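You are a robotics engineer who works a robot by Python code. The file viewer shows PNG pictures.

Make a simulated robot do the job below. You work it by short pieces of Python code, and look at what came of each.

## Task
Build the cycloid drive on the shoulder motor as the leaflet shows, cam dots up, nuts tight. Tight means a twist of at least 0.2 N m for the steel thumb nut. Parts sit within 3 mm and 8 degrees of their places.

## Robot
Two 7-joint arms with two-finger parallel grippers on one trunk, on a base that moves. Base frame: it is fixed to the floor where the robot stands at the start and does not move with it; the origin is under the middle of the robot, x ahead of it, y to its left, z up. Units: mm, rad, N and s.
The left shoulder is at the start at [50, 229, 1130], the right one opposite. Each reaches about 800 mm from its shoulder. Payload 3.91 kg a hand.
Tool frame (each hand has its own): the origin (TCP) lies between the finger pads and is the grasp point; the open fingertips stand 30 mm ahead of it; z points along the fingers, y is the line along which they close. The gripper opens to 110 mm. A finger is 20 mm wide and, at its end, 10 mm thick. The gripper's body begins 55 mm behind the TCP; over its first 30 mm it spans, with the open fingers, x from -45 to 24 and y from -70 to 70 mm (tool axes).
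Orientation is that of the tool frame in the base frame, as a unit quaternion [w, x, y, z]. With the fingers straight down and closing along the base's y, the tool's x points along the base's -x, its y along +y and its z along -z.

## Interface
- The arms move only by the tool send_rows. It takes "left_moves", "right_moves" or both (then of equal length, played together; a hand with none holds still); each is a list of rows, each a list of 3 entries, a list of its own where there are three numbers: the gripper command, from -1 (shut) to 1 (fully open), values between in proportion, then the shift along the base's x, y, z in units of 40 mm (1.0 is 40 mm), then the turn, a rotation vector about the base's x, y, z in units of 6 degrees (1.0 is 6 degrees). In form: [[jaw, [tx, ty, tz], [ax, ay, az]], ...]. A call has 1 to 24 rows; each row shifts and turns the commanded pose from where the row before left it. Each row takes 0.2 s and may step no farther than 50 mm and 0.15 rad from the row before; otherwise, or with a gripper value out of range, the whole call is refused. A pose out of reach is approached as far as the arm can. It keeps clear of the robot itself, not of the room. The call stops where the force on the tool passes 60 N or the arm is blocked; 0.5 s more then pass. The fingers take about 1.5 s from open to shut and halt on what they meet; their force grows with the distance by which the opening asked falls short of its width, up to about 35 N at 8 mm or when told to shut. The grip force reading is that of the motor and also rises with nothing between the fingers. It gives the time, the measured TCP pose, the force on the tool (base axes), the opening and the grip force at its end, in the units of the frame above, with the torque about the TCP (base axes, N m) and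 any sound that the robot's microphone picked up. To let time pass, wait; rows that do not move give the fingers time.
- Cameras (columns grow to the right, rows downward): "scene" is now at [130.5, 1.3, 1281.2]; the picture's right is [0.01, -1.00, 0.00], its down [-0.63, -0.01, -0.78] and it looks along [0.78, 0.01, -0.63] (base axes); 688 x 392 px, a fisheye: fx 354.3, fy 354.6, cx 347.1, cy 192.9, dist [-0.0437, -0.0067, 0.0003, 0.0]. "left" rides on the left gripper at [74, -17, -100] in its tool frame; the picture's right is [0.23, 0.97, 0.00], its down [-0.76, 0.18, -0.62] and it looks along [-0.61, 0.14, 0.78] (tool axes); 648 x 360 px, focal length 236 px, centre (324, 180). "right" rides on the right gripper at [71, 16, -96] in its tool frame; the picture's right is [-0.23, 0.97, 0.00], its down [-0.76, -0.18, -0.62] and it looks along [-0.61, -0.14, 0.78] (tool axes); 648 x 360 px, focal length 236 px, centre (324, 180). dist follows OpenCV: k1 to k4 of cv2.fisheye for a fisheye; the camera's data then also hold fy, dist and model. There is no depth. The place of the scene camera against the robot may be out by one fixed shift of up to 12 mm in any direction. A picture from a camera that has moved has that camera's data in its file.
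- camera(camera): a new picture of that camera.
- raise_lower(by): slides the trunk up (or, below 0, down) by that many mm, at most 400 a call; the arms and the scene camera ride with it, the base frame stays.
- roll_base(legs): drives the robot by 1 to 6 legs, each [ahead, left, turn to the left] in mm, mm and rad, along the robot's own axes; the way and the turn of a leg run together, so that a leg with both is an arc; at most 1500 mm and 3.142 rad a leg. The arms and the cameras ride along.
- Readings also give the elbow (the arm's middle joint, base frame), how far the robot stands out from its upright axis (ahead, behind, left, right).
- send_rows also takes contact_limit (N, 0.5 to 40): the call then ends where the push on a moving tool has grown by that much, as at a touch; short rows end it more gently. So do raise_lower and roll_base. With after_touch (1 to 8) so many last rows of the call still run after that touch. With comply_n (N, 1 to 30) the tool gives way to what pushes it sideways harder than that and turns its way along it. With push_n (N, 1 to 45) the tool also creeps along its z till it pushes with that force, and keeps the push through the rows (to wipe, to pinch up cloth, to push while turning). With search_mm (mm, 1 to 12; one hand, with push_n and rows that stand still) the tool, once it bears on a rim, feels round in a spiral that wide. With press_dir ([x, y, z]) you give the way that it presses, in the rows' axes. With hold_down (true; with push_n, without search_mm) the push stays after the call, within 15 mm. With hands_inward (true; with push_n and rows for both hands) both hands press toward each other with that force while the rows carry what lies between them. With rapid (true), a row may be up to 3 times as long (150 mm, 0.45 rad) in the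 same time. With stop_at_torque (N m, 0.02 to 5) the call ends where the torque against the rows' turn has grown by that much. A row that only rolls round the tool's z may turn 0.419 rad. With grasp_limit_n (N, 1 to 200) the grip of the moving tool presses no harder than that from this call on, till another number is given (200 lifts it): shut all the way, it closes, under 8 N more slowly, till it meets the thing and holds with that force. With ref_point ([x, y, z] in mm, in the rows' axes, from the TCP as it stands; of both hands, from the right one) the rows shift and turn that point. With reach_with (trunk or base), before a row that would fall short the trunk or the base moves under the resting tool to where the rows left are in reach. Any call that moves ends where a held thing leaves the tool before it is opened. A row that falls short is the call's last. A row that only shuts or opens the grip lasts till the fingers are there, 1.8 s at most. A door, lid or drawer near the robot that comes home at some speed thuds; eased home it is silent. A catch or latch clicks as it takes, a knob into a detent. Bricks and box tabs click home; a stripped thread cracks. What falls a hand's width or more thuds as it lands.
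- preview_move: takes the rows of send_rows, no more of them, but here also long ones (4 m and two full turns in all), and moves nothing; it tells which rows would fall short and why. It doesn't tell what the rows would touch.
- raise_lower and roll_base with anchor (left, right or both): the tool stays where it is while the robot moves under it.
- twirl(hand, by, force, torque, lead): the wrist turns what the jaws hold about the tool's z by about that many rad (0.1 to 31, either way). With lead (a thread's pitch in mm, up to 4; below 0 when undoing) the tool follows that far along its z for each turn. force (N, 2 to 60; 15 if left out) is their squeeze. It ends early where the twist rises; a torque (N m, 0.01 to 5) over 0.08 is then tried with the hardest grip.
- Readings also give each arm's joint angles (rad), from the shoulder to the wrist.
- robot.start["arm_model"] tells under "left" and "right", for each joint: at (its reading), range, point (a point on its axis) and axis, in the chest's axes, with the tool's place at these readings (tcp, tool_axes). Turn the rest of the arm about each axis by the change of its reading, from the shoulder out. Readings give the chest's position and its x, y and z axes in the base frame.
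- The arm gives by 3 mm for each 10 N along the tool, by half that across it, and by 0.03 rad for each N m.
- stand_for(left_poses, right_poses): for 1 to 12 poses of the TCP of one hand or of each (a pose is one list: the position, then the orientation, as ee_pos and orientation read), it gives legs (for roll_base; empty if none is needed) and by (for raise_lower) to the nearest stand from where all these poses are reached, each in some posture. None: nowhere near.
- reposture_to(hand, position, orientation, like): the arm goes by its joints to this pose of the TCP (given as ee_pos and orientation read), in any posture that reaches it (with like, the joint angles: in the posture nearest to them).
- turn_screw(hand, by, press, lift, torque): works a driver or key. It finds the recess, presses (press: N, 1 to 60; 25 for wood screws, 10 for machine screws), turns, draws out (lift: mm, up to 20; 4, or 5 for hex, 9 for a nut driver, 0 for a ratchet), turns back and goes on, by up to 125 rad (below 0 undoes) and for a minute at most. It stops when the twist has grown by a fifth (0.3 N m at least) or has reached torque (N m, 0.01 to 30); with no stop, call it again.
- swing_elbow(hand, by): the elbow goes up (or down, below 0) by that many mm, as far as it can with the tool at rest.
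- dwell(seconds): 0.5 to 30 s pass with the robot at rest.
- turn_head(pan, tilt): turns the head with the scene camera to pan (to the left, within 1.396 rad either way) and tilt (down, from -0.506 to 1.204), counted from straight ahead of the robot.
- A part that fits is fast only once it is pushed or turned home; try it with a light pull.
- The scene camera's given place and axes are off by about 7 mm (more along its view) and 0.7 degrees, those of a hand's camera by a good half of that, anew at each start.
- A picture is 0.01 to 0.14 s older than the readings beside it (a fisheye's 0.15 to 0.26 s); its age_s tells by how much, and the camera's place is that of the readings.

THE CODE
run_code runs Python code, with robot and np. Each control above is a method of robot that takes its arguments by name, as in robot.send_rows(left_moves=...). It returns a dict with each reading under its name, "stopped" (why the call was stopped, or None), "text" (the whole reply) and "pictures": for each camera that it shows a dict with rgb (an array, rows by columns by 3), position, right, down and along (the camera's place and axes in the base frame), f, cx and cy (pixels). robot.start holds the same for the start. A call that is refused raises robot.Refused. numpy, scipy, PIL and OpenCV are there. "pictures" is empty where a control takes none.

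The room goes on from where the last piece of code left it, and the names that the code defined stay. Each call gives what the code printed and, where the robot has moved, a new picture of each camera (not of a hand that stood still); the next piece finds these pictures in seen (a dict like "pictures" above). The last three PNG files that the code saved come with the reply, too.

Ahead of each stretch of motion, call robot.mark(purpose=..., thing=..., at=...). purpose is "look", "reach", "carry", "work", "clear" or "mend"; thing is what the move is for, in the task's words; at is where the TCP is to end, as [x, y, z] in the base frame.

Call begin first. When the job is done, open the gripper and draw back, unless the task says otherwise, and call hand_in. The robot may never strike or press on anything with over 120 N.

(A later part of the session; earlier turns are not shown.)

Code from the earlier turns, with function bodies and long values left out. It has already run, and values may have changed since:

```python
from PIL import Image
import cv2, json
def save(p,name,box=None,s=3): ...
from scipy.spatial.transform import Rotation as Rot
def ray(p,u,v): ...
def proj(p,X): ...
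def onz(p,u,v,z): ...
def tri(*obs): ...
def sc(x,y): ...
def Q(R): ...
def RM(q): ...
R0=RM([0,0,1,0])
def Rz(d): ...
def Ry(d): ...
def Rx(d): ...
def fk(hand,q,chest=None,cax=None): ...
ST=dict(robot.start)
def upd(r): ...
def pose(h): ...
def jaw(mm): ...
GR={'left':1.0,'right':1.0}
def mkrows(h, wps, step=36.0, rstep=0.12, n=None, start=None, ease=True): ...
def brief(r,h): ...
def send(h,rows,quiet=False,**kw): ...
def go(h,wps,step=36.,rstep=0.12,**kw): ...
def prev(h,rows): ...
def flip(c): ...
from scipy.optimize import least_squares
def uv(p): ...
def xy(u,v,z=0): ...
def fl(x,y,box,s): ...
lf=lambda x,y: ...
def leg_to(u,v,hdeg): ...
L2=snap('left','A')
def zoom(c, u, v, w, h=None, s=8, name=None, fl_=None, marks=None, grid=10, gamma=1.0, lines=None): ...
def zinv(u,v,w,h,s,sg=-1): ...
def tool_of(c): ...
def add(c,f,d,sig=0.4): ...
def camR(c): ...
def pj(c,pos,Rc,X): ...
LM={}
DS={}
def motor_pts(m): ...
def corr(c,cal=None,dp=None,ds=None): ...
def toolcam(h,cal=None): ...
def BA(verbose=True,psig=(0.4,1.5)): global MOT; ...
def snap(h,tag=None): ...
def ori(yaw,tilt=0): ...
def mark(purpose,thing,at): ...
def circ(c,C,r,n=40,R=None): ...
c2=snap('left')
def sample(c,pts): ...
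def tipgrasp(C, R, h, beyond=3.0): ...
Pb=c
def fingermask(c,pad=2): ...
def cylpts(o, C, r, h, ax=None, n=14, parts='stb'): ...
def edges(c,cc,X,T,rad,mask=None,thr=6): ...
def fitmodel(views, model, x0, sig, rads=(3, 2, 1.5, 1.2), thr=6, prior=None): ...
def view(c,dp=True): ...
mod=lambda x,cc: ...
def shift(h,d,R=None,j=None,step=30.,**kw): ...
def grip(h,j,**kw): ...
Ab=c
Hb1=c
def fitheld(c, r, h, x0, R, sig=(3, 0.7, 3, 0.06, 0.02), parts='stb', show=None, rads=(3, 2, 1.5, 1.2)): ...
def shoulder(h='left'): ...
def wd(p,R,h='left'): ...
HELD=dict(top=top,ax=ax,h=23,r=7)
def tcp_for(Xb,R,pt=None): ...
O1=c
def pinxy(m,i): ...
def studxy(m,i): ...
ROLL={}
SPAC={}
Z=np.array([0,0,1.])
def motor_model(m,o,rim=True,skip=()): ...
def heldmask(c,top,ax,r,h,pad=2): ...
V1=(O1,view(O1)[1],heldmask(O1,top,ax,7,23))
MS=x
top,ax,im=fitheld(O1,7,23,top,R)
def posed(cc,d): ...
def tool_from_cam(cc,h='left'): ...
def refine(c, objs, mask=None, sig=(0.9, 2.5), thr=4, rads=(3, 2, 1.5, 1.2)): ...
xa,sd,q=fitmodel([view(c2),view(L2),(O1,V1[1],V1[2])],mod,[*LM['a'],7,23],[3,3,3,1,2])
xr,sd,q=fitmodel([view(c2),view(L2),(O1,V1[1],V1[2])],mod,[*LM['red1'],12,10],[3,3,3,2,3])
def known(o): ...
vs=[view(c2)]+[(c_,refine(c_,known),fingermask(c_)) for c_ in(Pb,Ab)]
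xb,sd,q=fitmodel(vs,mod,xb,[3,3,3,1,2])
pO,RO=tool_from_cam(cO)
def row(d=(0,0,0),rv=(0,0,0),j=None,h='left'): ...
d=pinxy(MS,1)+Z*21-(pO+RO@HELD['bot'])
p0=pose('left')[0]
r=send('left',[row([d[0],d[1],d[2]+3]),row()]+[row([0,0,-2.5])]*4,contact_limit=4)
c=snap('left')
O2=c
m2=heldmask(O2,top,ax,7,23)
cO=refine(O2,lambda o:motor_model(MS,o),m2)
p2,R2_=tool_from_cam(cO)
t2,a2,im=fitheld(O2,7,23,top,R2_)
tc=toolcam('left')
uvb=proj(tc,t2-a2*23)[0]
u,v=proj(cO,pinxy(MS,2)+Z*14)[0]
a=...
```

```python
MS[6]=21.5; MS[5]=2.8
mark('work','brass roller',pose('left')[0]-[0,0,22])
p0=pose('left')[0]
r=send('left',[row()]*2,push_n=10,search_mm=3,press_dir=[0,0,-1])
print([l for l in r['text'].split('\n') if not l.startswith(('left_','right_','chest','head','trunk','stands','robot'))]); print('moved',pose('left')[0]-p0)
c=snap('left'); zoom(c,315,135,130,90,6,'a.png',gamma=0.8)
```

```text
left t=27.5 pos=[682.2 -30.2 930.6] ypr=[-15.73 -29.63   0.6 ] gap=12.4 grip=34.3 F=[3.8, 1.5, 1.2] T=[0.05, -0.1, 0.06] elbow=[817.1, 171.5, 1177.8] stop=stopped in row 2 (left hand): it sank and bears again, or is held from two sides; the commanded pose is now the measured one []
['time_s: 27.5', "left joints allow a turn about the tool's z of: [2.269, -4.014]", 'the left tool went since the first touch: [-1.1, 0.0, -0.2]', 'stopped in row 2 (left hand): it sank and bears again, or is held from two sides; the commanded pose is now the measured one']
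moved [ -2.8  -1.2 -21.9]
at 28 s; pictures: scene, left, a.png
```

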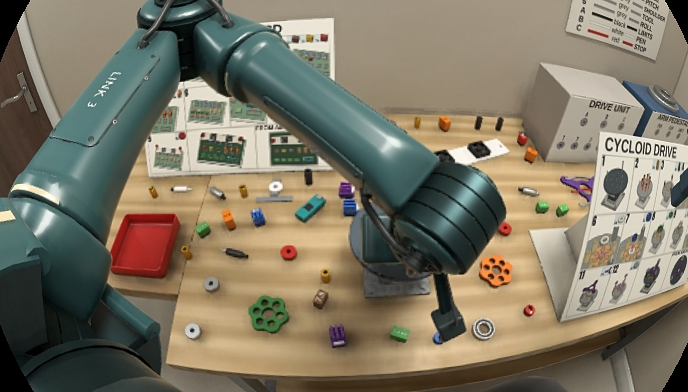

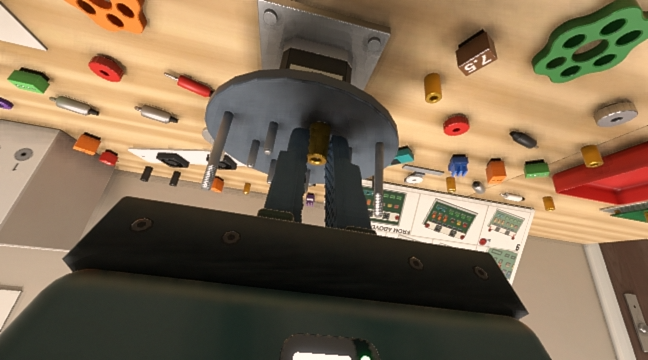

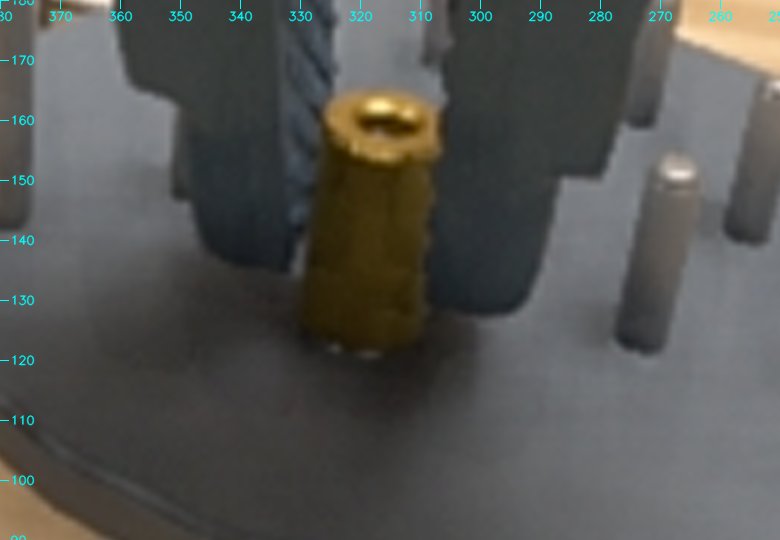

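```python
ROLL[1]=True
FB=[(8,30,10.5,10),(-15,8,18,11.5),(-55,-15,23,13)]
def handpts(gap,body=True):
    out=[]
    for z0,z1,t,w in FB:
        zs=np.linspace(z0,z1,6); xs=np.linspace(-w,w,9); ys=np.linspace(gap/2,gap/2+t,6)
        g=np.array([[x,y,z] for x in xs for y in ys for z in zs if abs(x)==w or y in(ys[0],ys[-1]) or z==z1]); out+=[g,g*[1,-1,1]]
    if body:
        out.append(np.array([[x,y,z] for x in np.linspace(-45,24,12) for y in np.linspace(-70,70,24) for z in(-55,-70,-85)]))
        out.append(np.array([[x,y,z] for x in np.linspace(-50,40,8) for y in np.linspace(-72,72,12) for z in(-95,-125)]))
        out.append(np.array([[74+x,-17+y,-100+z] for x in(-22,0,25) for y in(-25,0,25) for z in(-25,0,15)]))
    return np.concatenate(out)
SPR,SPH=6.5,30.
def obstacles(skip=()):
    o={'plate':(MS[0],MS[1],71.5,MS[2]-6,MS[2]),'shaft':(MS[0],MS[1],4.2,MS[2],MS[2]+25)}
    for i in range(1,8): q=pinxy(MS,i); o['p%d'%i]=(q[0],q[1],7 if i in ROLL else 3,q[2],q[2]+23)
    for i in range(1,4):
        q=studxy(MS,i); o['s%d'%i]=(q[0],q[1],3,q[2],q[2]+52.5)
        if i in SPAC: o['sp%d'%i]=(q[0],q[1],SPR,q[2],q[2]+SPH)
    return {k:v for k,v in o.items() if k not in skip}
def clear(p,R,gap,obs,pts=None):
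    X=(handpts(gap) if pts is None else pts)@R.T+p; best=(1e9,None)
    for k,(x,y,r,z0,z1) in obs.items():
        dr=np.hypot(X[:,0]-x,X[:,1]-y)-r; dz=np.maximum(z0-X[:,2],X[:,2]-z1)
        d=np.where((dr<0)&(dz<0),np.maximum(dr,dz),np.hypot(np.maximum(dr,0),np.maximum(dz,0))).min()
        if d<best[0]: best=(round(float(d),1),k)
    return best
def trace(h,rows,start=None):
    p,R=start or pose(h); out=[]
    for j,t,a in rows:
        for k in(0,1):
            p=p+np.array(t)*20; R=Rot.from_rotvec(np.radians(np.array(a)*3)).as_matrix()@R; out.append((p,R,(j+1)*55))
    return out
def check(h,rows,obs=None,start=None,extra=None):
    obs=obstacles() if obs is None else obs; tr=trace(h,rows,start); cache={}
    def pts(g):
        if g not in cache: cache[g]=handpts(max(g,12)) if extra is None else np.r_[handpts(max(g,12)),extra]
        return cache[g]
    cl=[clear(p,R,g,obs,pts(g)) for p,R,g in tr]; w=[wd(p,R,h) for p,R,g in tr]; i=int(np.argmin([c_[0] for c_ in cl]))
    print('rows',len(rows),'min clearance',cl[i],'at row',i/2,'wrist dist',min(w),max(w)); return cl[i][0]
mark('clear','brass roller',pose('left')[0]+[0,0,90])
grip('left',jaw(20))
r=upd(robot.raise_lower(by=90)); brief(r,'left'); print(ST['chest position'])
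Rg=ori(-56,26); g=tipgrasp(xa[:3],Rg,xa[2]-11.5); pre=g-Rg[:,2]*34
rows=mkrows('left',[(pre+[3,0,125],ori(-45,24),jaw(27)),(pre,Rg,None)],step=32)
print(clear(g,Rg,27,obstacles()))
if check('left',rows)>6:
    mark('reach','brass roller',g); send('left',rows)
    c=snap('left','pre a'); cc=corr(c); u,v=proj(cc,xa[:3]-Z*11)[0]
    zoom(c,u,v,90,70,6,'a.png',lines=[circ(cc,xa[:3],7),circ(cc,xa[:3]-Z*23,7)],gamma=0.7)
```

```text
left t=28.7 pos=[682.5 -30.2 930.8] ypr=[-15.69 -29.16   0.52] gap=20.3 grip=0.1 F=[0.1, -0.6, 0.0] T=[0.01, 0.02, 0.01] elbow=[820.9, 172.4, 1177.4] stop=None []
left t=30.4 pos=[ 683.9  -28.9 1021. ] ypr=[-15.69 -29.16   0.52] gap=20.3 grip=0.2 F=[-0.5, 0.2, 0.4] T=[-0.02, 0.02, 0.01] elbow=[820.5, 173.4, 1269.3] stop=None []
[350.6, 141.2, 1221.8]
(17.1, 's1')
rows 10 min clearance (24.8, 'plate') at row 7.5 wrist dist 213 290
left t=31.6 pos=[ 715.6   46.7 1002.8] ypr=[-37.18 -25.73   0.37] gap=26.4 grip=0.0 F=[-0.5, 0.3, 0.0] T=[0.01, 0.01, 0.01] elbow=[840.5, 309.6, 1258.6] stop=None []
at 32 s; pictures: scene, right, left, a.png
```

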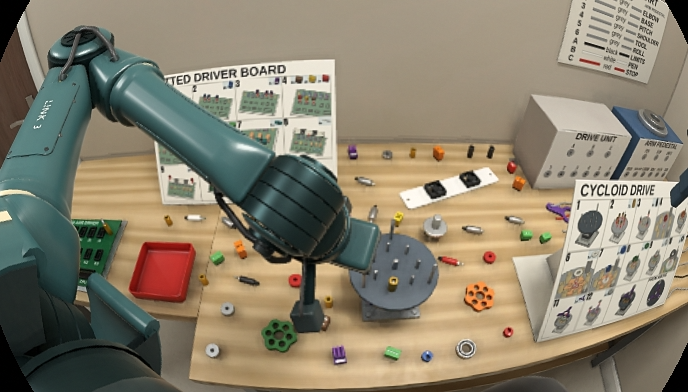

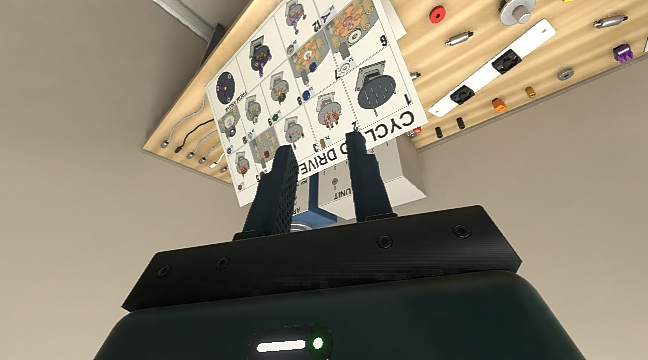

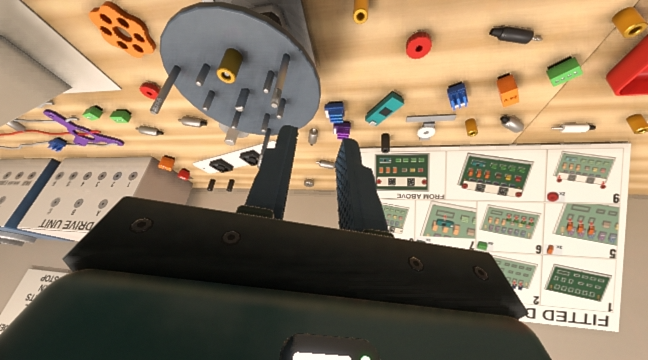

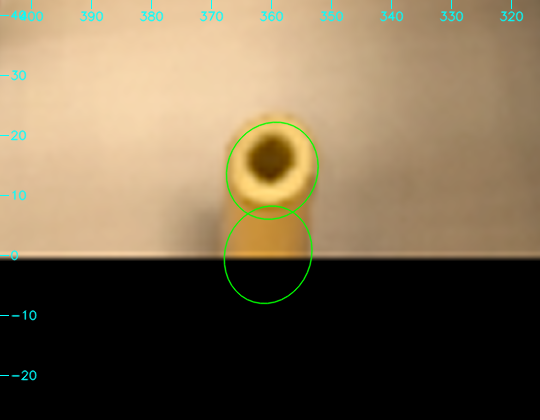

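```python
def odd(r): return [l for l in r['text'].split('\n') if not l.startswith(('left_','right_','chest','head','trunk','stands','robot x','time_s','left joints allow','right joints allow'))]
def brief(r,h):
    p,R=pose(h); e_=Rot.from_matrix(R@R0.T).as_euler('ZYX',degrees=True)
    print(f"t={r.get('time_s')} pos={p} ypr={e_} gap={ST[h+'_finger_gap']} grip={ST[h+'_grip_force']} F={ST[h+'_wrist_force']} T={ST[h+'_torque']} elbow={ST[h+'_elbow']} j7={ST[h+'_joint angles'][6]}",odd(r))
print(ST['text'][-300:]); print(ST['left_joint angles'],wd(*pose('left')))
_check=check
def check(h,rows,obs=None,start=None,extra=None):
    v=_check(h,rows,obs,start,extra); w=[wd(p,R,h) for p,R,g in trace(h,rows,start)]
    return v if min(w[1:])>=231 and max(w)<=606 else -1
rows=mkrows('left',[(pre+[5,-2,85],ori(-50,20),jaw(27)),(pre,Rg,None)],step=32)
if check('left',rows)>6:
    send('left',rows)
    c=snap('left','pre a'); cc=corr(c); u,v=proj(cc,xa[:3]-Z*11)[0]
    zoom(c,u,v,90,70,6,'a.png',lines=[circ(cc,xa[:3],7),circ(cc,xa[:3]-Z*23,7)],gamma=0.7)
```

```text
2, -4.887]
trunk travel left (down, up): [-442.0, 61.0]
robot x, y, heading: [348.9, 140.8, -0.695]
stands out: [424.0, 295.0, 512.0, 541.0]
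chest position: [350.4, 141.2, 1221.8]
chest axes: [[0.7664, -0.6424, -0.0001], [0.6424, 0.7664, 0.0002], [-0.0001, -0.0002, 1.0]]
head pan, tilt: [0.4, 0.799]
[1.777, 0.826, -2.014, 2.512, -2.175, 1.388, -1.307] 226
rows 6 min clearance (24.6, 'plate') at row 3.5 wrist dist 226 269
at 32 s; pictures: none, as the robot has not moved
```

```python
print([wd(p,R) for p,R,g_ in trace('left',rows)])
send('left',rows)
c=snap('left','pre a'); cc=corr(c); u,v=proj(cc,xa[:3]-Z*11)[0]
zoom(c,u,v,90,70,6,'a.png',lines=[circ(cc,xa[:3],7),circ(cc,xa[:3]-Z*23,7)],gamma=0.7)
```

```text
[226, 226, 228, 232, 235, 239, 243, 248, 254, 261, 265, 269]
t=33.4 pos=[725.   77.5 867.6] ypr=[-55.93 -26.     0.07] gap=26.4 grip=0.1 F=[0.8, 0.6, -0.5] T=[-0.02, 0.01, 0.02] elbow=[829.9, 368.3, 1170.6] j7=-1.658 []
at 33 s; pictures: scene, left, a.png
```

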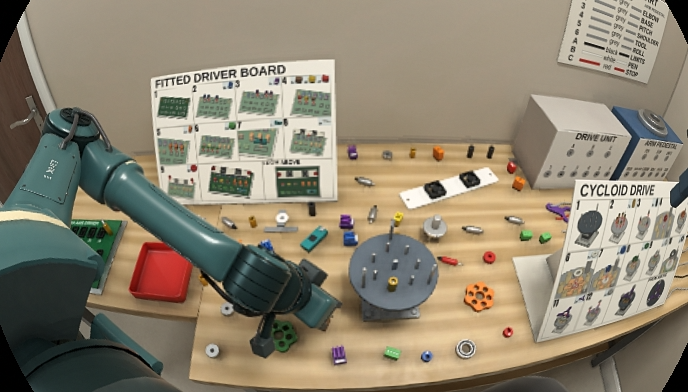

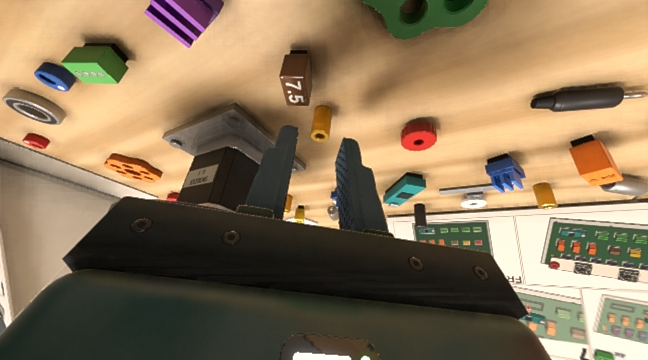

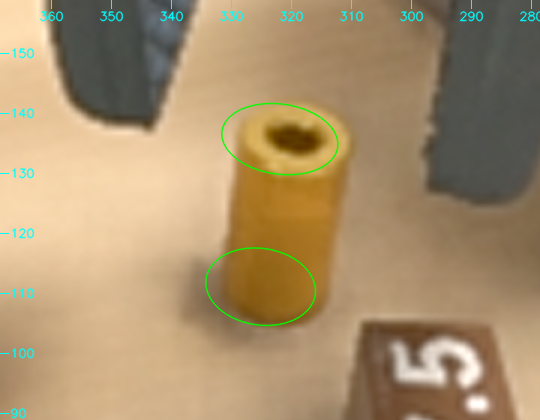

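```python
ZT=800.3
def locate(c,X,r,h,zs=0.05,mask=None,cc=None,rads=(5,3,2,1.5,1.2),parts='stb'):
    cc=corr(c,ds=DS.get(c['stand'])) if cc is None else cc
    x,sd,q=fitmodel([(c,cc,fingermask(c,1) if mask is None else mask)],lambda x,k:cylpts(k['position'],x,r,h,parts=parts),X,[5,5,zs],rads=rads)
    print('located',x,'off',x-np.array(X),'sd',sd[:2],q); return x,cc
def showcyl(c,cc,X,r,h,w=60,s=6):
    u,v=proj(cc,np.array(X)-Z*h/2)[0]; return zoom(c,u,v,w,w,s,lines=[circ(cc,X,r),circ(cc,np.array(X)-Z*h,r)],gamma=0.75)
def take(c,X,r,h,depth,R=None,j=-1,step=18,beyond=3.,**kw):
    # close in from the hover picture c on the cylinder with top centre X and grip it
    x,cc=locate(c,X,r,h); p,Rt=tool_from_cam(cc); im=showcyl(c,cc,x,r,h)
    if np.linalg.norm(x[:2]-np.array(X)[:2])>5 or len(fitmodel.E[0])<20: Image.fromarray(im).save('a.png'); raise RuntimeError('not where expected')
    g=tipgrasp(x,Rt,x[2]-depth,beyond); d=g-p; p0,R_=pose('left')
    rows=mkrows('left',[(p0+d,None,None)],step=step)+[row(),row(j=j)]
    r_=send('left',rows,**kw)
    c1=snap('left','held'); cc1=corr(c1,ds=DS.get(c1['stand'])); p1,R1=tool_from_cam(cc1)
    t0=R1.T@(x-p1); t0[1]=0; x1,_=locate(c1,p1+R1@t0,r,h,cc=cc1,rads=(2.5,2,1.5,1.2),parts='sb' if r<9 else 'stb')
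    HELD.update(top=R1.T@(x1-p1),ax=R1.T@Z,h=h,r=r); HELD['bot']=HELD['top']-HELD['ax']*h
    print('held bottom',HELD['bot'],'kinematic',t0-HELD['ax']*h)
    return np.hstack([im,showcyl(c1,cc1,x1,r,h)])
def heldpts():
    Ra=Rot.align_vectors([HELD['ax']],[[0,0,1]])[0].as_matrix(); a=np.linspace(0,2*np.pi,16,endpoint=False)
    o=np.stack([np.cos(a),np.sin(a),0*a],1)@Ra.T*HELD['r']; return np.r_[o+HELD['bot'],o+HELD['top'],[HELD['bot']]]
def upright(yaw):
    # tool orientation at this yaw that keeps the held part's axis vertical
    R=ori(yaw,np.degrees(np.arctan2(-HELD['ax'][0],-HELD['ax'][2]))); return R
def aim(target,show=True):
    c=snap('left','aim'); m=heldmask(c,HELD['top'],HELD['ax'],HELD['r'],HELD['h'])
    cc=refine(c,lambda o:motor_model(MS,o),m,rads=(4,3,2,1.5,1.2),sig=(1.3,2.5)); p,R=tool_from_cam(cc)
    d=np.array(target)-(p+R@HELD['bot']); print('offset to target',d,'lean',np.degrees(R@HELD['ax'])[:2])
    u,v=proj(cc,target)[0]; tc=toolcam('left'); Ra=Rot.align_vectors([HELD['ax']],[[0,0,1]])[0].as_matrix()
    aim.im=zoom(c,u,v+5,190,120,5,marks=refine.E,lines=[circ(tc,HELD['bot'],HELD['r'],R=Ra),(circ(cc,target,2.8),(255,255,0))],gamma=0.8,grid=0); aim.c=c; aim.cc=cc
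    return d
im=take(c,[xa[0],xa[1],ZT+23],7,23,11.5); Image.fromarray(im).save('a.png')
p,R=pose('left'); b0=p+R@HELD['bot']; pin=pinxy(MS,4)+Z*22; Rp=upright(-54); Rm=ori(-55,20)
wps=[(tcp_for(b0+[2,0,40],R),R),(tcp_for([746,48,905],Rm),Rm),(tcp_for([748,15,932],Rm),Rm),(tcp_for([748,-60,930],Rp),Rp),(tcp_for(pin+[0,0,6],Rp),Rp)]
rows=mkrows('left',wps,step=30)
print('at seat',clear(tcp_for(pinxy(MS,4),Rp),Rp,20,obstacles(['p4'])))
if check('left',rows,obstacles(['p4']),extra=heldpts())>5:
    mark('carry','brass roller',tcp_for(pin-Z*22,Rp)); send('left',rows); d=aim(pin); Image.fromarray(aim.im).save('b.png')
```

```text
located [737.81  56.61 823.29] off [-1.33 -1.11 -0.01] sd [0.08 0.09] (56, 0.18)
t=34.8 pos=[735.1  66.2 839. ] ypr=[-55.93 -26.     0.07] gap=12.8 grip=35.3 F=[0.7, 0.6, 0.0] T=[-0.01, -0.01, -0.03] elbow=[832.3, 353.5, 1159.6] j7=-1.646 []
located [738.4   58.56 823.29] off [-0.74  1.05 -0.  ] sd [0.1  0.15] (16, 0.13)
held bottom [ 9.31 -0.02 38.51] kinematic [ 8.15  0.01 39.07]
at seat (3.5, 'p5')
rows 10 min clearance (11.9, 'plate') at row 2.5 wrist dist 267 343
t=37.2 pos=[743.5 -71.9 957.2] ypr=[-54.07 -25.85  -0.05] gap=12.8 grip=35.4 F=[-0.6, 0.5, 0.2] T=[0.05, -0.01, 0.0] elbow=[844.3, 239.9, 1223.8] j7=-1.737 []
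pose shift [ 0.23  0.44  0.56 -0.67 -0.02 -0.73] n 158 med 0.1991105069786595
offset to target [ 0.13 -0.42 -6.03] lean [-0.06 -0.05]
at 37 s; pictures: scene, left, a.png, b.png
```

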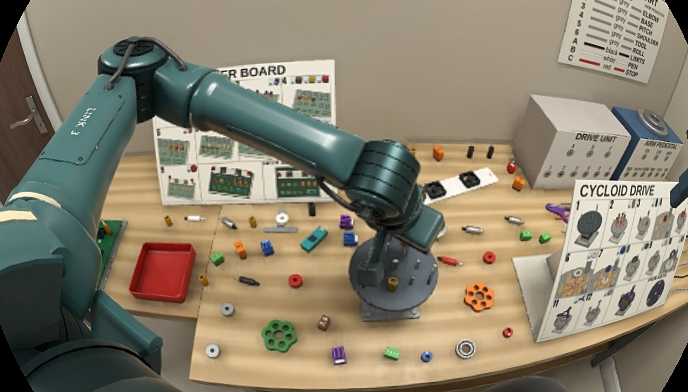

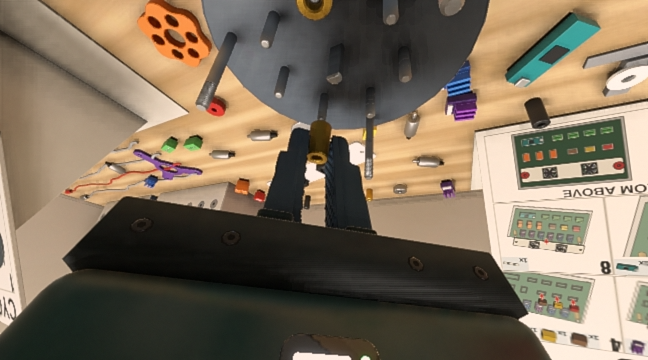

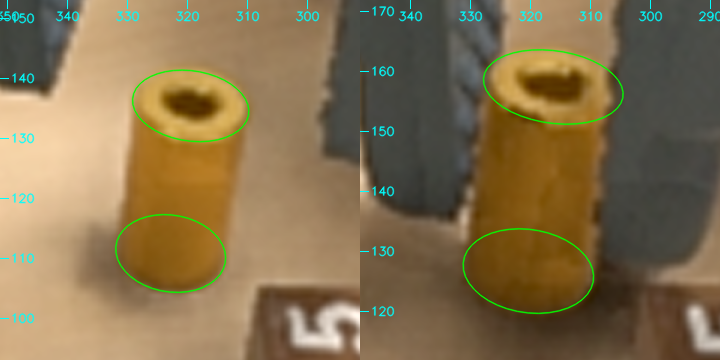

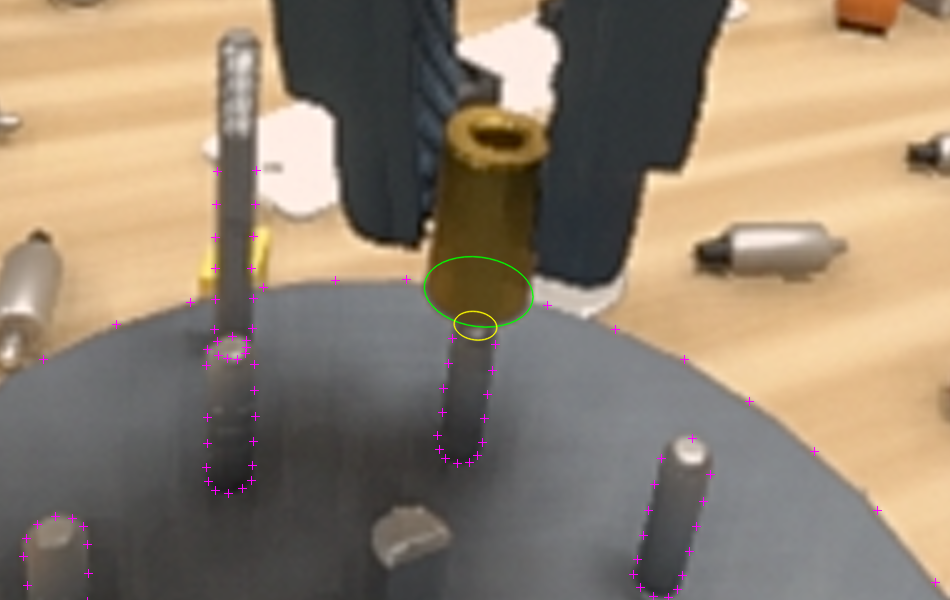

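```python
A4=(aim.c,aim.cc)
def lower(d,depth,limit=10,stepmm=4.,above=2.0):
    # lateral correction on the way down, then straight down by depth below the target top
    p0=pose('left')[0]; rest=above+depth; n_=int(np.ceil(rest/stepmm))
    rows=[row([d[0],d[1],min(d[2]+above,0)])]+[row([0,0,-rest/n_])]*n_+[row()]
    r=send('left',rows,contact_limit=limit); mv=pose('left')[0]-p0
    print('moved',mv,'depth',round(d[2]-mv[2],1),'of',depth); return d[2]-mv[2]
mark('work','brass roller',pose('left')[0]+d-Z*22)
fw=Rz(-54)@np.array([1.,0,0])
dep=lower(d-0.5*fw,21.5)
c=snap('left'); zoom(c,315,125,130,90,5,'a.png',gamma=0.8,grid=0)
```

```text
t=38.9 pos=[743.6 -72.2 932.1] ypr=[-54.09 -26.05   0.06] gap=12.8 grip=34.3 F=[-1.3, 0.0, 4.5] T=[0.01, 0.0, 0.01] elbow=[842.9, 237.6, 1208.5] j7=-1.7 []
moved [  0.1  -0.3 -25.1] depth 19.1 of 21.5
at 39 s; pictures: scene, left, a.png
```

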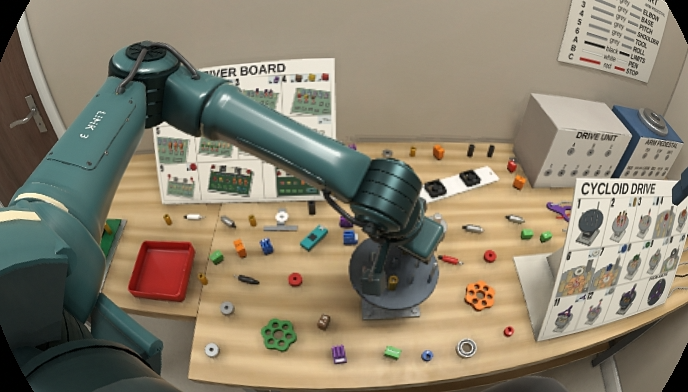

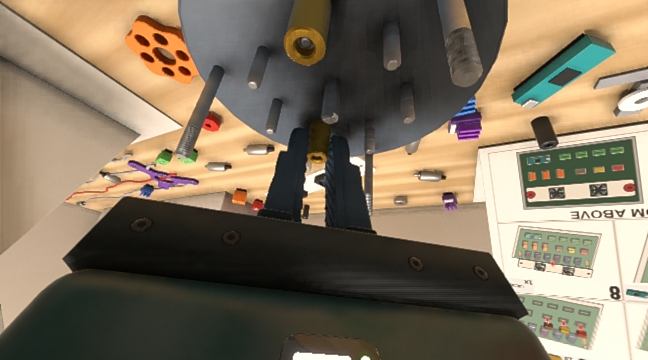

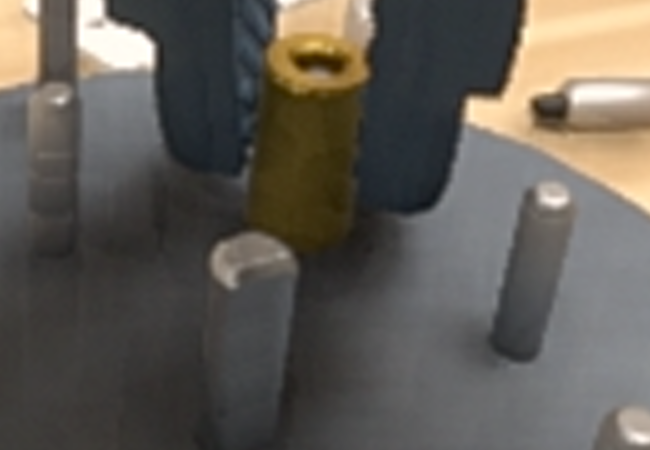

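```python
A5=c; ROLL[4]=True
def cylob(k,r,top): X=LM[k]; return (X[0],X[1],r,800,top)
OT={'carrier':cylob('carrier',24,852)}
for tilt in(0,-10,-15,-20):
    print(tilt,[(yaw,clear(tipgrasp(LM['g'],ori(yaw,tilt),811.8,1.5),ori(yaw,tilt),27,{**obstacles(),**OT})[0],wd(tipgrasp(LM['g'],ori(yaw,tilt),811.8),ori(yaw,tilt))) for yaw in(-75,-60,-45,-30,-15,0,15)])
for i in(2,3,5,6,7):
    for tilt in(0,-15):
        print(i,tilt,[(yaw,clear(tipgrasp(pinxy(MS,i),ori(yaw,tilt),MS[2]+12.5,1.5),ori(yaw,tilt),19,obstacles(['p%d'%i,'plate']))[0]) for yaw in range(-90,61,15)])
```

```text
0 [(-75, 1.1, 528), (-60, 8.1, 528), (-45, 10.8, 528), (-30, 6.8, 528), (-15, 14.0, 528), (0, 8.4, 528), (15, 2.9, 528)]
-10 [(-75, 1.0, 560), (-60, 6.2, 562), (-45, 12.2, 562), (-30, 7.6, 560), (-15, 16.8, 556), (0, 20.1, 550), (15, 12.9, 543)]
-15 [(-75, 7.8, 578), (-60, 8.1, 581), (-45, 9.9, 581), (-30, 6.0, 578), (-15, 17.8, 572), (0, 20.4, 563), (15, 19.0, 553)]
-20 [(-75, 11.3, 596), (-60, 12.5, 600), (-45, 10.8, 600), (-30, 12.2, 596), (-15, 17.8, 588), (0, 20.8, 577), (15, 24.5, 563)]
2 0 [(-90, 8.0), (-75, 9.7), (-60, 5.0), (-45, -0.6), (-30, -2.3), (-15, -1.4), (0, -2.9), (15, 0.9), (30, 2.3), (45, 6.0), (60, 7.8)]
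2 -15 [(-90, 1.8), (-75, 0.1), (-60, -2.0), (-45, -1.3), (-30, -2.4), (-15, -1.8), (0, -1.4), (15, 3.0), (30, 1.3), (45, 4.4), (60, 7.8)]
3 0 [(-90, 2.0), (-75, 2.7), (-60, 1.3), (-45, 2.6), (-30, 6.7), (-15, 10.5), (0, 10.0), (15, 6.7), (30, 6.6), (45, 8.2), (60, 4.2)]
3 -15 [(-90, 1.9), (-75, 2.6), (-60, 2.1), (-45, 1.4), (-30, 5.1), (-15, 9.3), (0, 7.6), (15, 5.8), (30, 6.6), (45, 7.4), (60, 2.7)]
5 0 [(-90, -0.6), (-75, 4.3), (-60, 2.4), (-45, 2.9), (-30, 4.4), (-15, 3.6), (0, 2.0), (15, 2.5), (30, -1.6), (45, -2.0), (60, -1.1)]
5 -15 [(-90, -2.0), (-75, -2.9), (-60, 0.0), (-45, 1.8), (-30, 4.3), (-15, 0.1), (0, -1.8), (15, -1.5), (30, -1.1), (45, -1.8), (60, -1.8)]
6 0 [(-90, 7.3), (-75, 6.1), (-60, 9.3), (-45, 10.4), (-30, 10.3), (-15, 7.6), (0, 6.1), (15, 8.0), (30, 8.2), (45, 6.1), (60, 7.0)]
6 -15 [(-90, 7.3), (-75, 5.4), (-60, 6.6), (-45, 9.6), (-30, 10.4), (-15, 6.2), (0, 5.7), (15, 8.0), (30, 8.2), (45, 5.5), (60, 6.1)]
7 0 [(-90, 3.1), (-75, 2.3), (-60, 4.2), (-45, 4.0), (-30, 2.1), (-15, 0.0), (0, -1.8), (15, -2.2), (30, -2.0), (45, -1.8), (60, 0.2)]
7 -15 [(-90, 1.8), (-75, 2.1), (-60, 4.1), (-45, 4.0), (-30, 1.9), (-15, -0.1), (0, -1.5), (15, -2.0), (30, -1.7), (45, -1.7), (60, -2.4)]
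at 39 s; pictures: none, as the robot has not moved
```

```python
def hover(X,R,depth,j,via,back=32,beyond=1.5,obs=None,step=36,rel=19.5,thing='brass roller',minc=4):
    # let go (if holding), rise, travel and stop short of the part
    g=tipgrasp(X,R,X[2]-depth,beyond); pre=g-R[:,2]*back
    p,R_=pose('left'); oldj=GR['left']
    if rel: GR['left']=jaw(rel)
    rows=mkrows('left',via+[(pre,R,jaw(j))],step=step); GR['left']=oldj
    ob={**obstacles(),**(obs or {})}
    ok=check('left',rows[1:],ob,start=trace('left',rows[:1])[-1][:2]); print('at grasp',clear(g,R,j,ob),prev('left',rows[:24]))
    if ok<minc: raise RuntimeError('clearance')
    if rel: mark('clear',thing,p+Z*40); grip('left',jaw(rel),quiet=True)
    mark('reach',thing,g); send('left',rows)
    return snap('left','hover')
p,R=pose('left'); Xg=np.array([LM['g'][0],LM['g'][1],ZT+23]); Rg=ori(-12,-10)
c=hover(Xg,Rg,11.5,27,[(p+[0,0,48],R,None),(np.array([812,-98,978]),ori(-25,0),jaw(27)),(np.array([852,-110,935]),Rg,None)],obs=OT,minc=1.5)
x,cc=locate(c,Xg,7,23); Image.fromarray(showcyl(c,cc,x,7,23)).save('a.png')
```

```text
rows 12 min clearance (4.4, 's3') at row 3.0 wrist dist 342 550
at grasp (18.7, 'carrier') every row is in reach
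t=43.0 pos=[ 844.6 -109.1  870. ] ypr=[-11.99  10.4    0.06] gap=26.6 grip=0.1 F=[-0.7, 0.4, -0.6] T=[0.02, -0.01, 0.04] elbow=[809.1, 162.9, 1156.7] j7=-1.991 []
located [ 835.36 -107.25  823.29] off [ 0.61 -0.97 -0.01] sd [0.11 0.07] (45, 0.29)
at 43 s; pictures: scene, left, a.png
```

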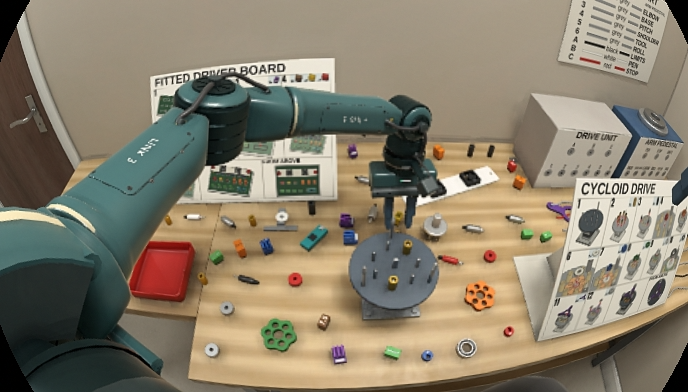

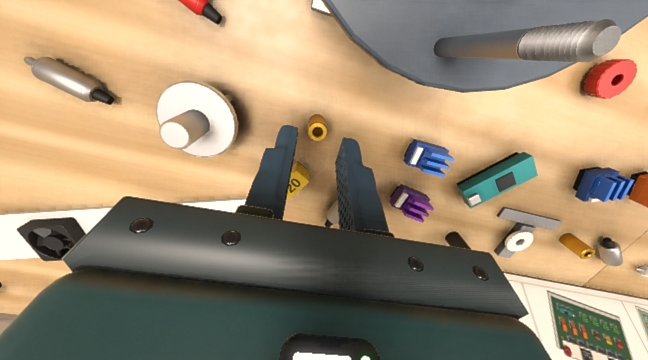

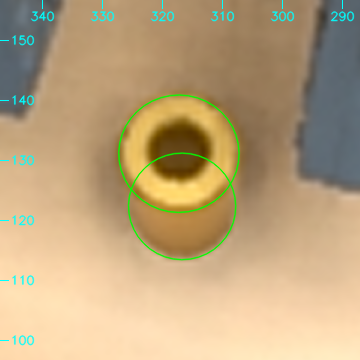

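```python
HG=c
def carry(pin,yaw,via,skip,thing='brass roller',depth=22,step=34,obs=None,minc=4,gapz=6):
    Rp=upright(yaw); wps=[(tcp_for(v[0],v[1]),v[1]) for v in via]+[(tcp_for(pin+Z*gapz,Rp),Rp)]
    rows=mkrows('left',wps,step=step); ob={**obstacles(skip),**(obs or {})}
    print('at seat',clear(tcp_for(pin-Z*depth,Rp),Rp,2*HELD['r']+5,{k:v for k,v in ob.items() if k!='plate'}),prev('left',rows[:24]))
    if check('left',rows,ob,extra=heldpts())<minc: raise RuntimeError('clearance')
    mark('carry',thing,tcp_for(pin-Z*depth,Rp)); send('left',rows); d=aim(pin); Image.fromarray(aim.im).save('b.png'); return d
im=take(c,x,7,23,11.5,beyond=0.5); Image.fromarray(im).save('a.png')
p,R=pose('left'); b0=p+R@HELD['bot']; pin=pinxy(MS,3)+Z*22
d=carry(pin,-14,[(b0+[4,-3,60],R),(np.array([822,-112,925]),R),(np.array([745,-100,932]),R)],['p3'],obs=OT)
```

```text
located [ 835.33 -107.23  823.28] off [-0.03  0.02 -0.01] sd [0.11 0.07] (42, 0.33)
t=44.4 pos=[ 840.9 -106.   840.4] ypr=[-11.4   10.39   0.12] gap=12.7 grip=34.5 F=[0.0, -0.6, -0.4] T=[0.01, -0.01, 0.0] elbow=[807.6, 159.8, 1138.3] j7=-2.002 []
located [ 835.31 -107.29  823.28] off [-0.26 -1.21  0.  ] sd [0.16 0.14] (11, 0.46)
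held bottom [-4.41 -1.28 39.79] kinematic [-4.43 -0.04 39.79]
at seat (7.7, 'shaft') every row is in reach
rows 9 min clearance (14.1, 'p4') at row 7.5 wrist dist 444 556
t=46.6 pos=[720.  -85.1 957.6] ypr=[-14.19  10.29  -0.01] gap=12.6 grip=35.7 F=[-0.5, 0.1, -0.3] T=[-0.02, -0.05, 0.0] elbow=[830.9, 187.5, 1214.2] j7=-1.522 []
pose shift [-0.39  0.74  0.13  0.41 -0.28  1.25] n 159 med 0.17265158435677375
offset to target [ 0.67  1.13 -5.06] lean [-0.31  0.23]
at 47 s; pictures: scene, left, a.png, b.png
```

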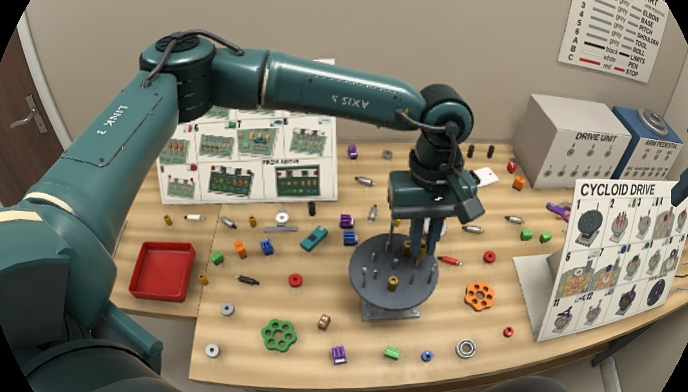

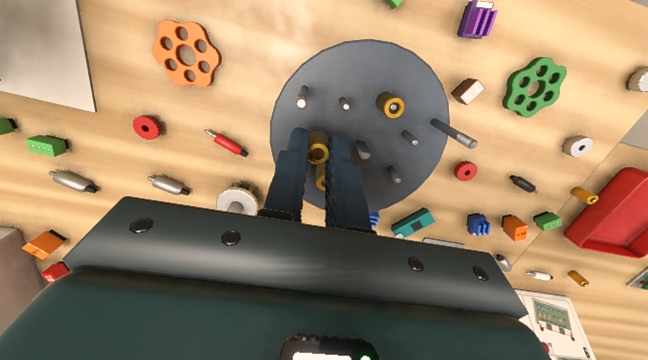

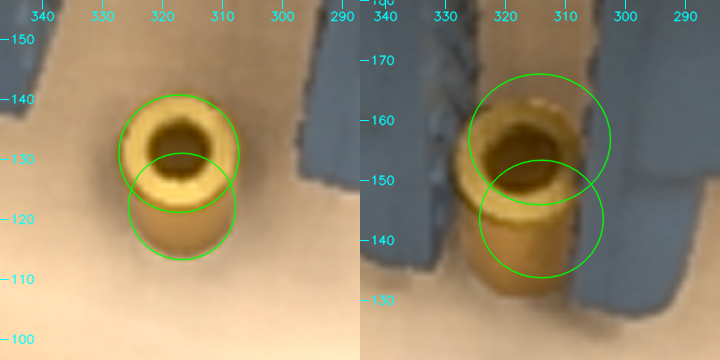

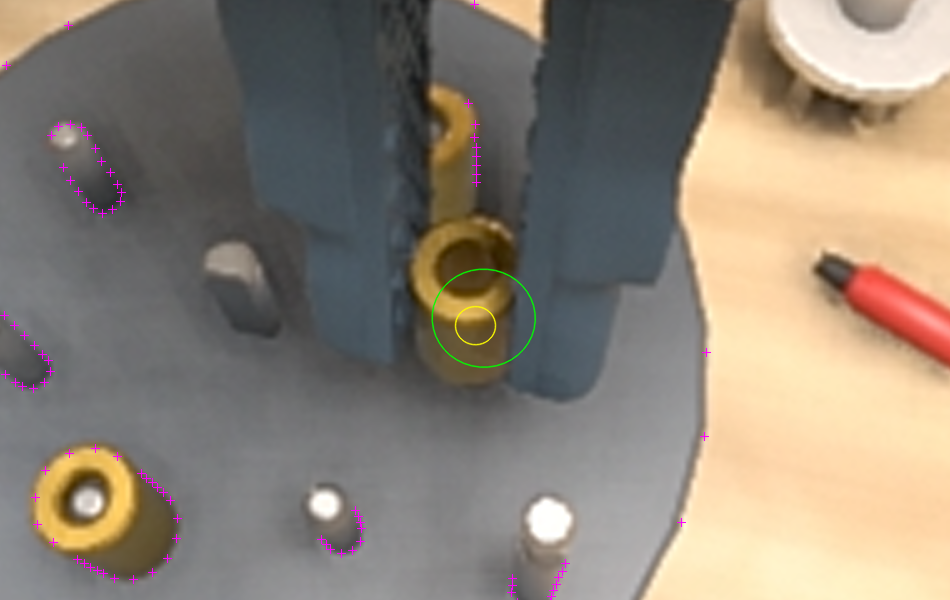

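```python
from scipy.ndimage import gaussian_filter
def gradimg(c,s=0.7):
    g=c['rgb'].astype(np.float32); return np.stack([gaussian_filter(g,(s,s,0),order=(0,1,0)),gaussian_filter(g,(s,s,0),order=(1,0,0))],-1).reshape(g.shape[0],g.shape[1],6)
def escore(G,cc,X,T,mask=None):
    q=proj(cc,X); t=proj(cc,X+T*.1)-q; t/=np.linalg.norm(t,axis=1)[:,None]+1e-12; nn=np.stack([t[:,1],-t[:,0]],1)
    qq=q.astype(np.float32).reshape(-1,1,2); g=np.concatenate([cv2.remap(np.ascontiguousarray(G[...,k:k+3]),qq[...,0],qq[...,1],cv2.INTER_LINEAR).reshape(-1,3) for k in(0,3)],1).reshape(-1,3,2)
    v=np.sqrt(np.linalg.norm((g*nn[:,None]).sum(2),axis=1))
    if mask is not None: v=v*(mask[np.clip(np.round(q[:,1]).astype(int),0,mask.shape[0]-1),np.clip(np.round(q[:,0]).astype(int),0,mask.shape[1]-1)]==0)
    return v.mean()
def ringpts(C,r,ax=Z,n=20):
    Ra=Rot.align_vectors([ax],[[0,0,1]])[0].as_matrix(); a=np.linspace(0,2*np.pi,n,endpoint=False)
    return C+r*np.stack([np.cos(a),np.sin(a),0*a],1)@Ra.T,np.stack([-np.sin(a),np.cos(a),0*a],1)@Ra.T
def cat(*L): return np.concatenate([a[0] for a in L]),np.concatenate([a[1] for a in L])
def refit_held(c,rin,span=5):
    tc=toolcam('left'); ax=HELD['ax']; r,h=HELD['r'],HELD['h']; ex=np.cross([0,1,0],ax); ex/=np.linalg.norm(ex); ey=np.array([0,1.,0])
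    t0=HELD['top'].copy(); t0[1]=0; G=gradimg(c); m=fingermask(c,0)
    def md(x,cc):
        C=t0+ex*x[0]+ey*x[1]; a=cylpts(cc['position'],C,r,h,ax,parts='tTb'); 
        keep=np.abs((cylpts(cc['position'],t0,r,h,ax,parts='tTb')[0]-t0)@ey)<r*0.8
        return cat((a[0][keep],a[1][keep]),ringpts(C,x[2],ax)) if rin else (a[0][keep],a[1][keep])
    best=max((escore(G,tc,*md([a,b,rin],tc)),a,b) for a in np.arange(-span,span+.1,.5) for b in(-.6,0,.6))
    x,sd,q=fitmodel([(c,tc,None)],md,[best[1],best[2],rin],[2,.5,.3],rads=(1.5,1.2,1.2),prior=[best[1],0,rin])
    HELD['top']=t0+ex*x[0]+ey*x[1]; HELD['bot']=HELD['top']-ax*h; print('held bottom',HELD['bot'],'x',x,q)
    Ra=Rot.align_vectors([ax],[[0,0,1]])[0].as_matrix(); u,v=proj(tc,HELD['top']-ax*h/2)[0]
    return zoom(c,u,v,60,60,6,lines=[circ(tc,HELD['top'],r,R=Ra),circ(tc,HELD['bot'],r,R=Ra)]+([circ(tc,HELD['top'],x[2],R=Ra)] if rin else []),gamma=.7,grid=0)
def offs(target):
    p,R=tool_from_cam(aim.cc); d=np.array(target)-(p+R@HELD['bot']); print('offset',d); return d
im=refit_held(aim.c,3.6); Image.fromarray(im).save('a.png'); d=offs(pin); A6=(aim.c,aim.cc)
```

```text
held bottom [-1.72  0.19 40.29] x [-2.74  0.23  3.74] (36, 0.14)
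offset [ 2.96 -0.96 -5.04]
at 47 s; pictures: a.png
```

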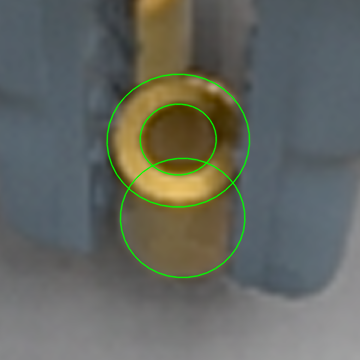

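```python
mark('work','brass roller',pose('left')[0]+d-Z*22)
dep=lower(d,21.0)
c=snap('left'); zoom(c,330,145,130,90,5,'a.png',gamma=0.8,grid=0)
```

```text
t=48.3 pos=[722.3 -86.6 932.4] ypr=[-14.19  10.29  -0.01] gap=12.6 grip=34.7 F=[-0.2, 0.3, 2.9] T=[-0.02, 0.04, -0.04] elbow=[827.1, 187.3, 1197.6] j7=-1.545 []
moved [  2.3  -1.5 -25.2] depth 20.2 of 21.0
at 48 s; pictures: scene, left, a.png
```

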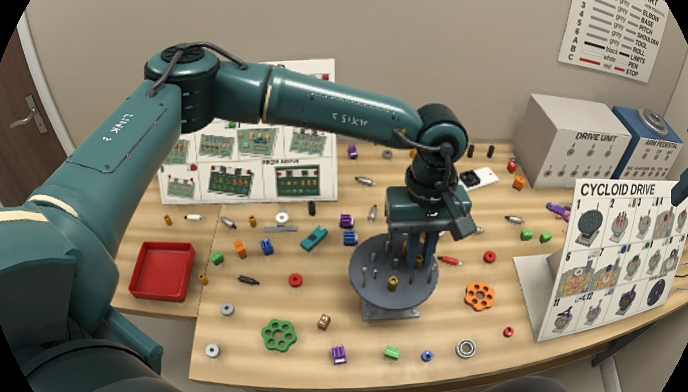

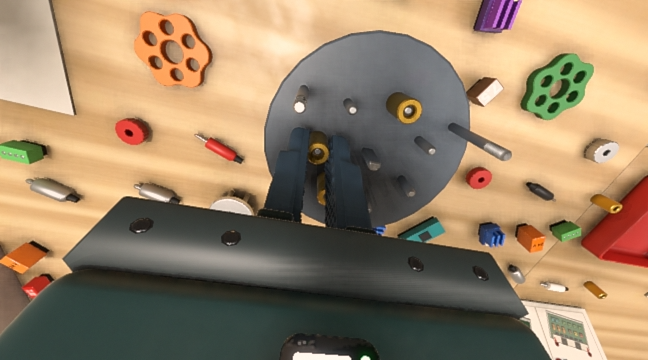

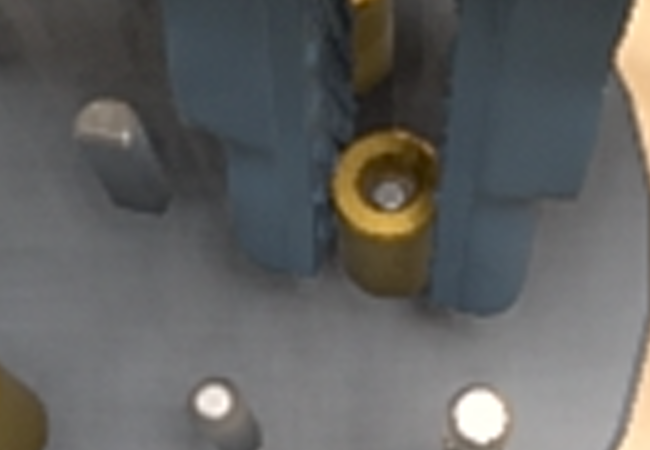

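```python
A7=c; ROLL[3]=True
cL2=view(L2)[1]; f=zinv(470,80,220,160,7)
print('leaflet2',uv(onz(cL2,*f(163,277),801)),uv(onz(cL2,355,155.3,801)))
print('tray',[uv(onz(cL2,*f(*q_),z)) for q_,z in(((497,662),801),((385,1118),801),((425,622),826),((298,1118),826))], uv(LM['c']))
def take(c,X,r,h,depth,rin=3.7,j=-1,step=18,beyond=0.,**kw):
    x,cc=locate(c,X,r,h); p,Rt=tool_from_cam(cc); im=showcyl(c,cc,x,r,h)
    if np.linalg.norm(x[:2]-np.array(X)[:2])>5 or len(fitmodel.E[0])<20: Image.fromarray(im).save('a.png'); raise RuntimeError('not where expected')
    g=tipgrasp(x,Rt,x[2]-depth,beyond); d=g-p; p0,R_=pose('left')
    send('left',mkrows('left',[(p0+d,None,None)],step=step)+[row(),row(j=j)],**kw)
    c1=snap('left','held'); cc1=corr(c1,ds=DS.get(c1['stand'])); p1,R1=tool_from_cam(cc1)
    t0=0.5*(R1.T@(x-p1)+Rt.T@(x-g)); t0[1]=0
    HELD.update(top=t0,ax=R1.T@Z,h=h,r=r); take.c=c1
    im=np.hstack([im,refit_held(c1,rin)]); Image.fromarray(im).save('a.png')
p,R=pose('left'); Xe=np.array([LM['e'][0],LM['e'][1],ZT+23]); Rg=ori(-30,0)
c=hover(Xe,Rg,11.5,27,[(p+[0,0,52],R,None),(np.array([900,100,960]),Rg,jaw(27)),(np.array([Xe[0]-3,Xe[1]-3,905]),Rg,None)],minc=1.5)
x,cc=locate(c,Xe,7,23); Image.fromarray(showcyl(c,cc,x,7,23)).save('a.png')
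```

```text
leaflet2 [948.08 646.54] [947.52 224.6 ]
tray [array([813.61, 520.03]), array([717.88, 518.58]), array([817.79, 523.4 ]), array([717.51, 519.99])] [742.11 480.86]
rows 13 min clearance (13.3, 's3') at row 3.0 wrist dist 410 467
at grasp (167.4, 'plate') every row is in reach
t=52.8 pos=[956.4 163.5 873.2] ypr=[-30.27   0.08  -0.14] gap=26.7 grip=0.2 F=[0.1, 0.3, 0.5] T=[-0.02, 0.02, -0.02] elbow=[824.3, 398.4, 1195.7] j7=-2.545 []
located [958.33 162.1  823.28] off [ 1.55 -0.38 -0.02] sd [0.09 0.06] (56, 0.24)
at 53 s; pictures: scene, left, a.png
```

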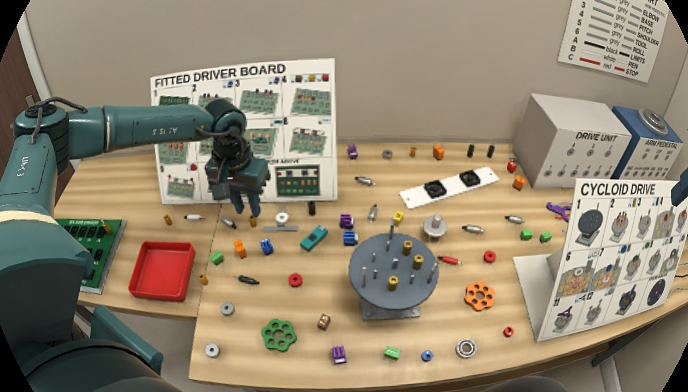

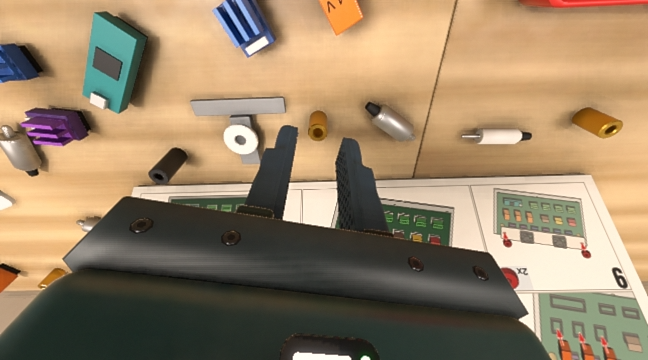

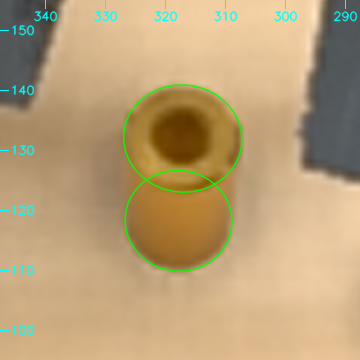

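```python
HE=c
take(c,x,7,23,10.5)
p,R=pose('left'); b0=p+R@HELD['bot']; pin=pinxy(MS,5)+Z*22
d=carry(pin,-30,[(b0+[-8,-4,55],R),(np.array([800,30,925]),R),(np.array([762,-30,926]),R)],['p5'],minc=3)
```

```text
located [958.34 162.1  823.27] off [ 0.01  0.01 -0.02] sd [0.09 0.06] (56, 0.24)
t=54.5 pos=[958.  162.5 842. ] ypr=[-30.27   0.     0.  ] gap=12.4 grip=34.9 F=[0.0, -0.3, 0.3] T=[-0.01, 0.01, 0.01] elbow=[825.6, 386.5, 1182.8] j7=-2.557 []
held bottom [ 0.01  0.08 42.1 ] x [-0.17  0.04  3.23] (41, 0.18)
at seat (4.3, 'p4') every row is in reach
rows 12 min clearance (12.8, 's3') at row 11.5 wrist dist 377 475
t=57.3 pos=[762.7 -52.5 959.7] ypr=[-29.8    0.25   0.05] gap=12.4 grip=35.1 F=[0.0, 0.1, -0.3] T=[0.02, 0.0, -0.02] elbow=[840.9, 230.9, 1218.4] j7=-1.754 []
pose shift [ 1.13  0.47 -0.16  0.34  5.77 -4.86] n 160 med 0.29668751278125727
offset to target [ 1.03  0.84 -5.2 ] lean [ 0.33 -0.15]
at 57 s; pictures: scene, left, a.png, b.png
```

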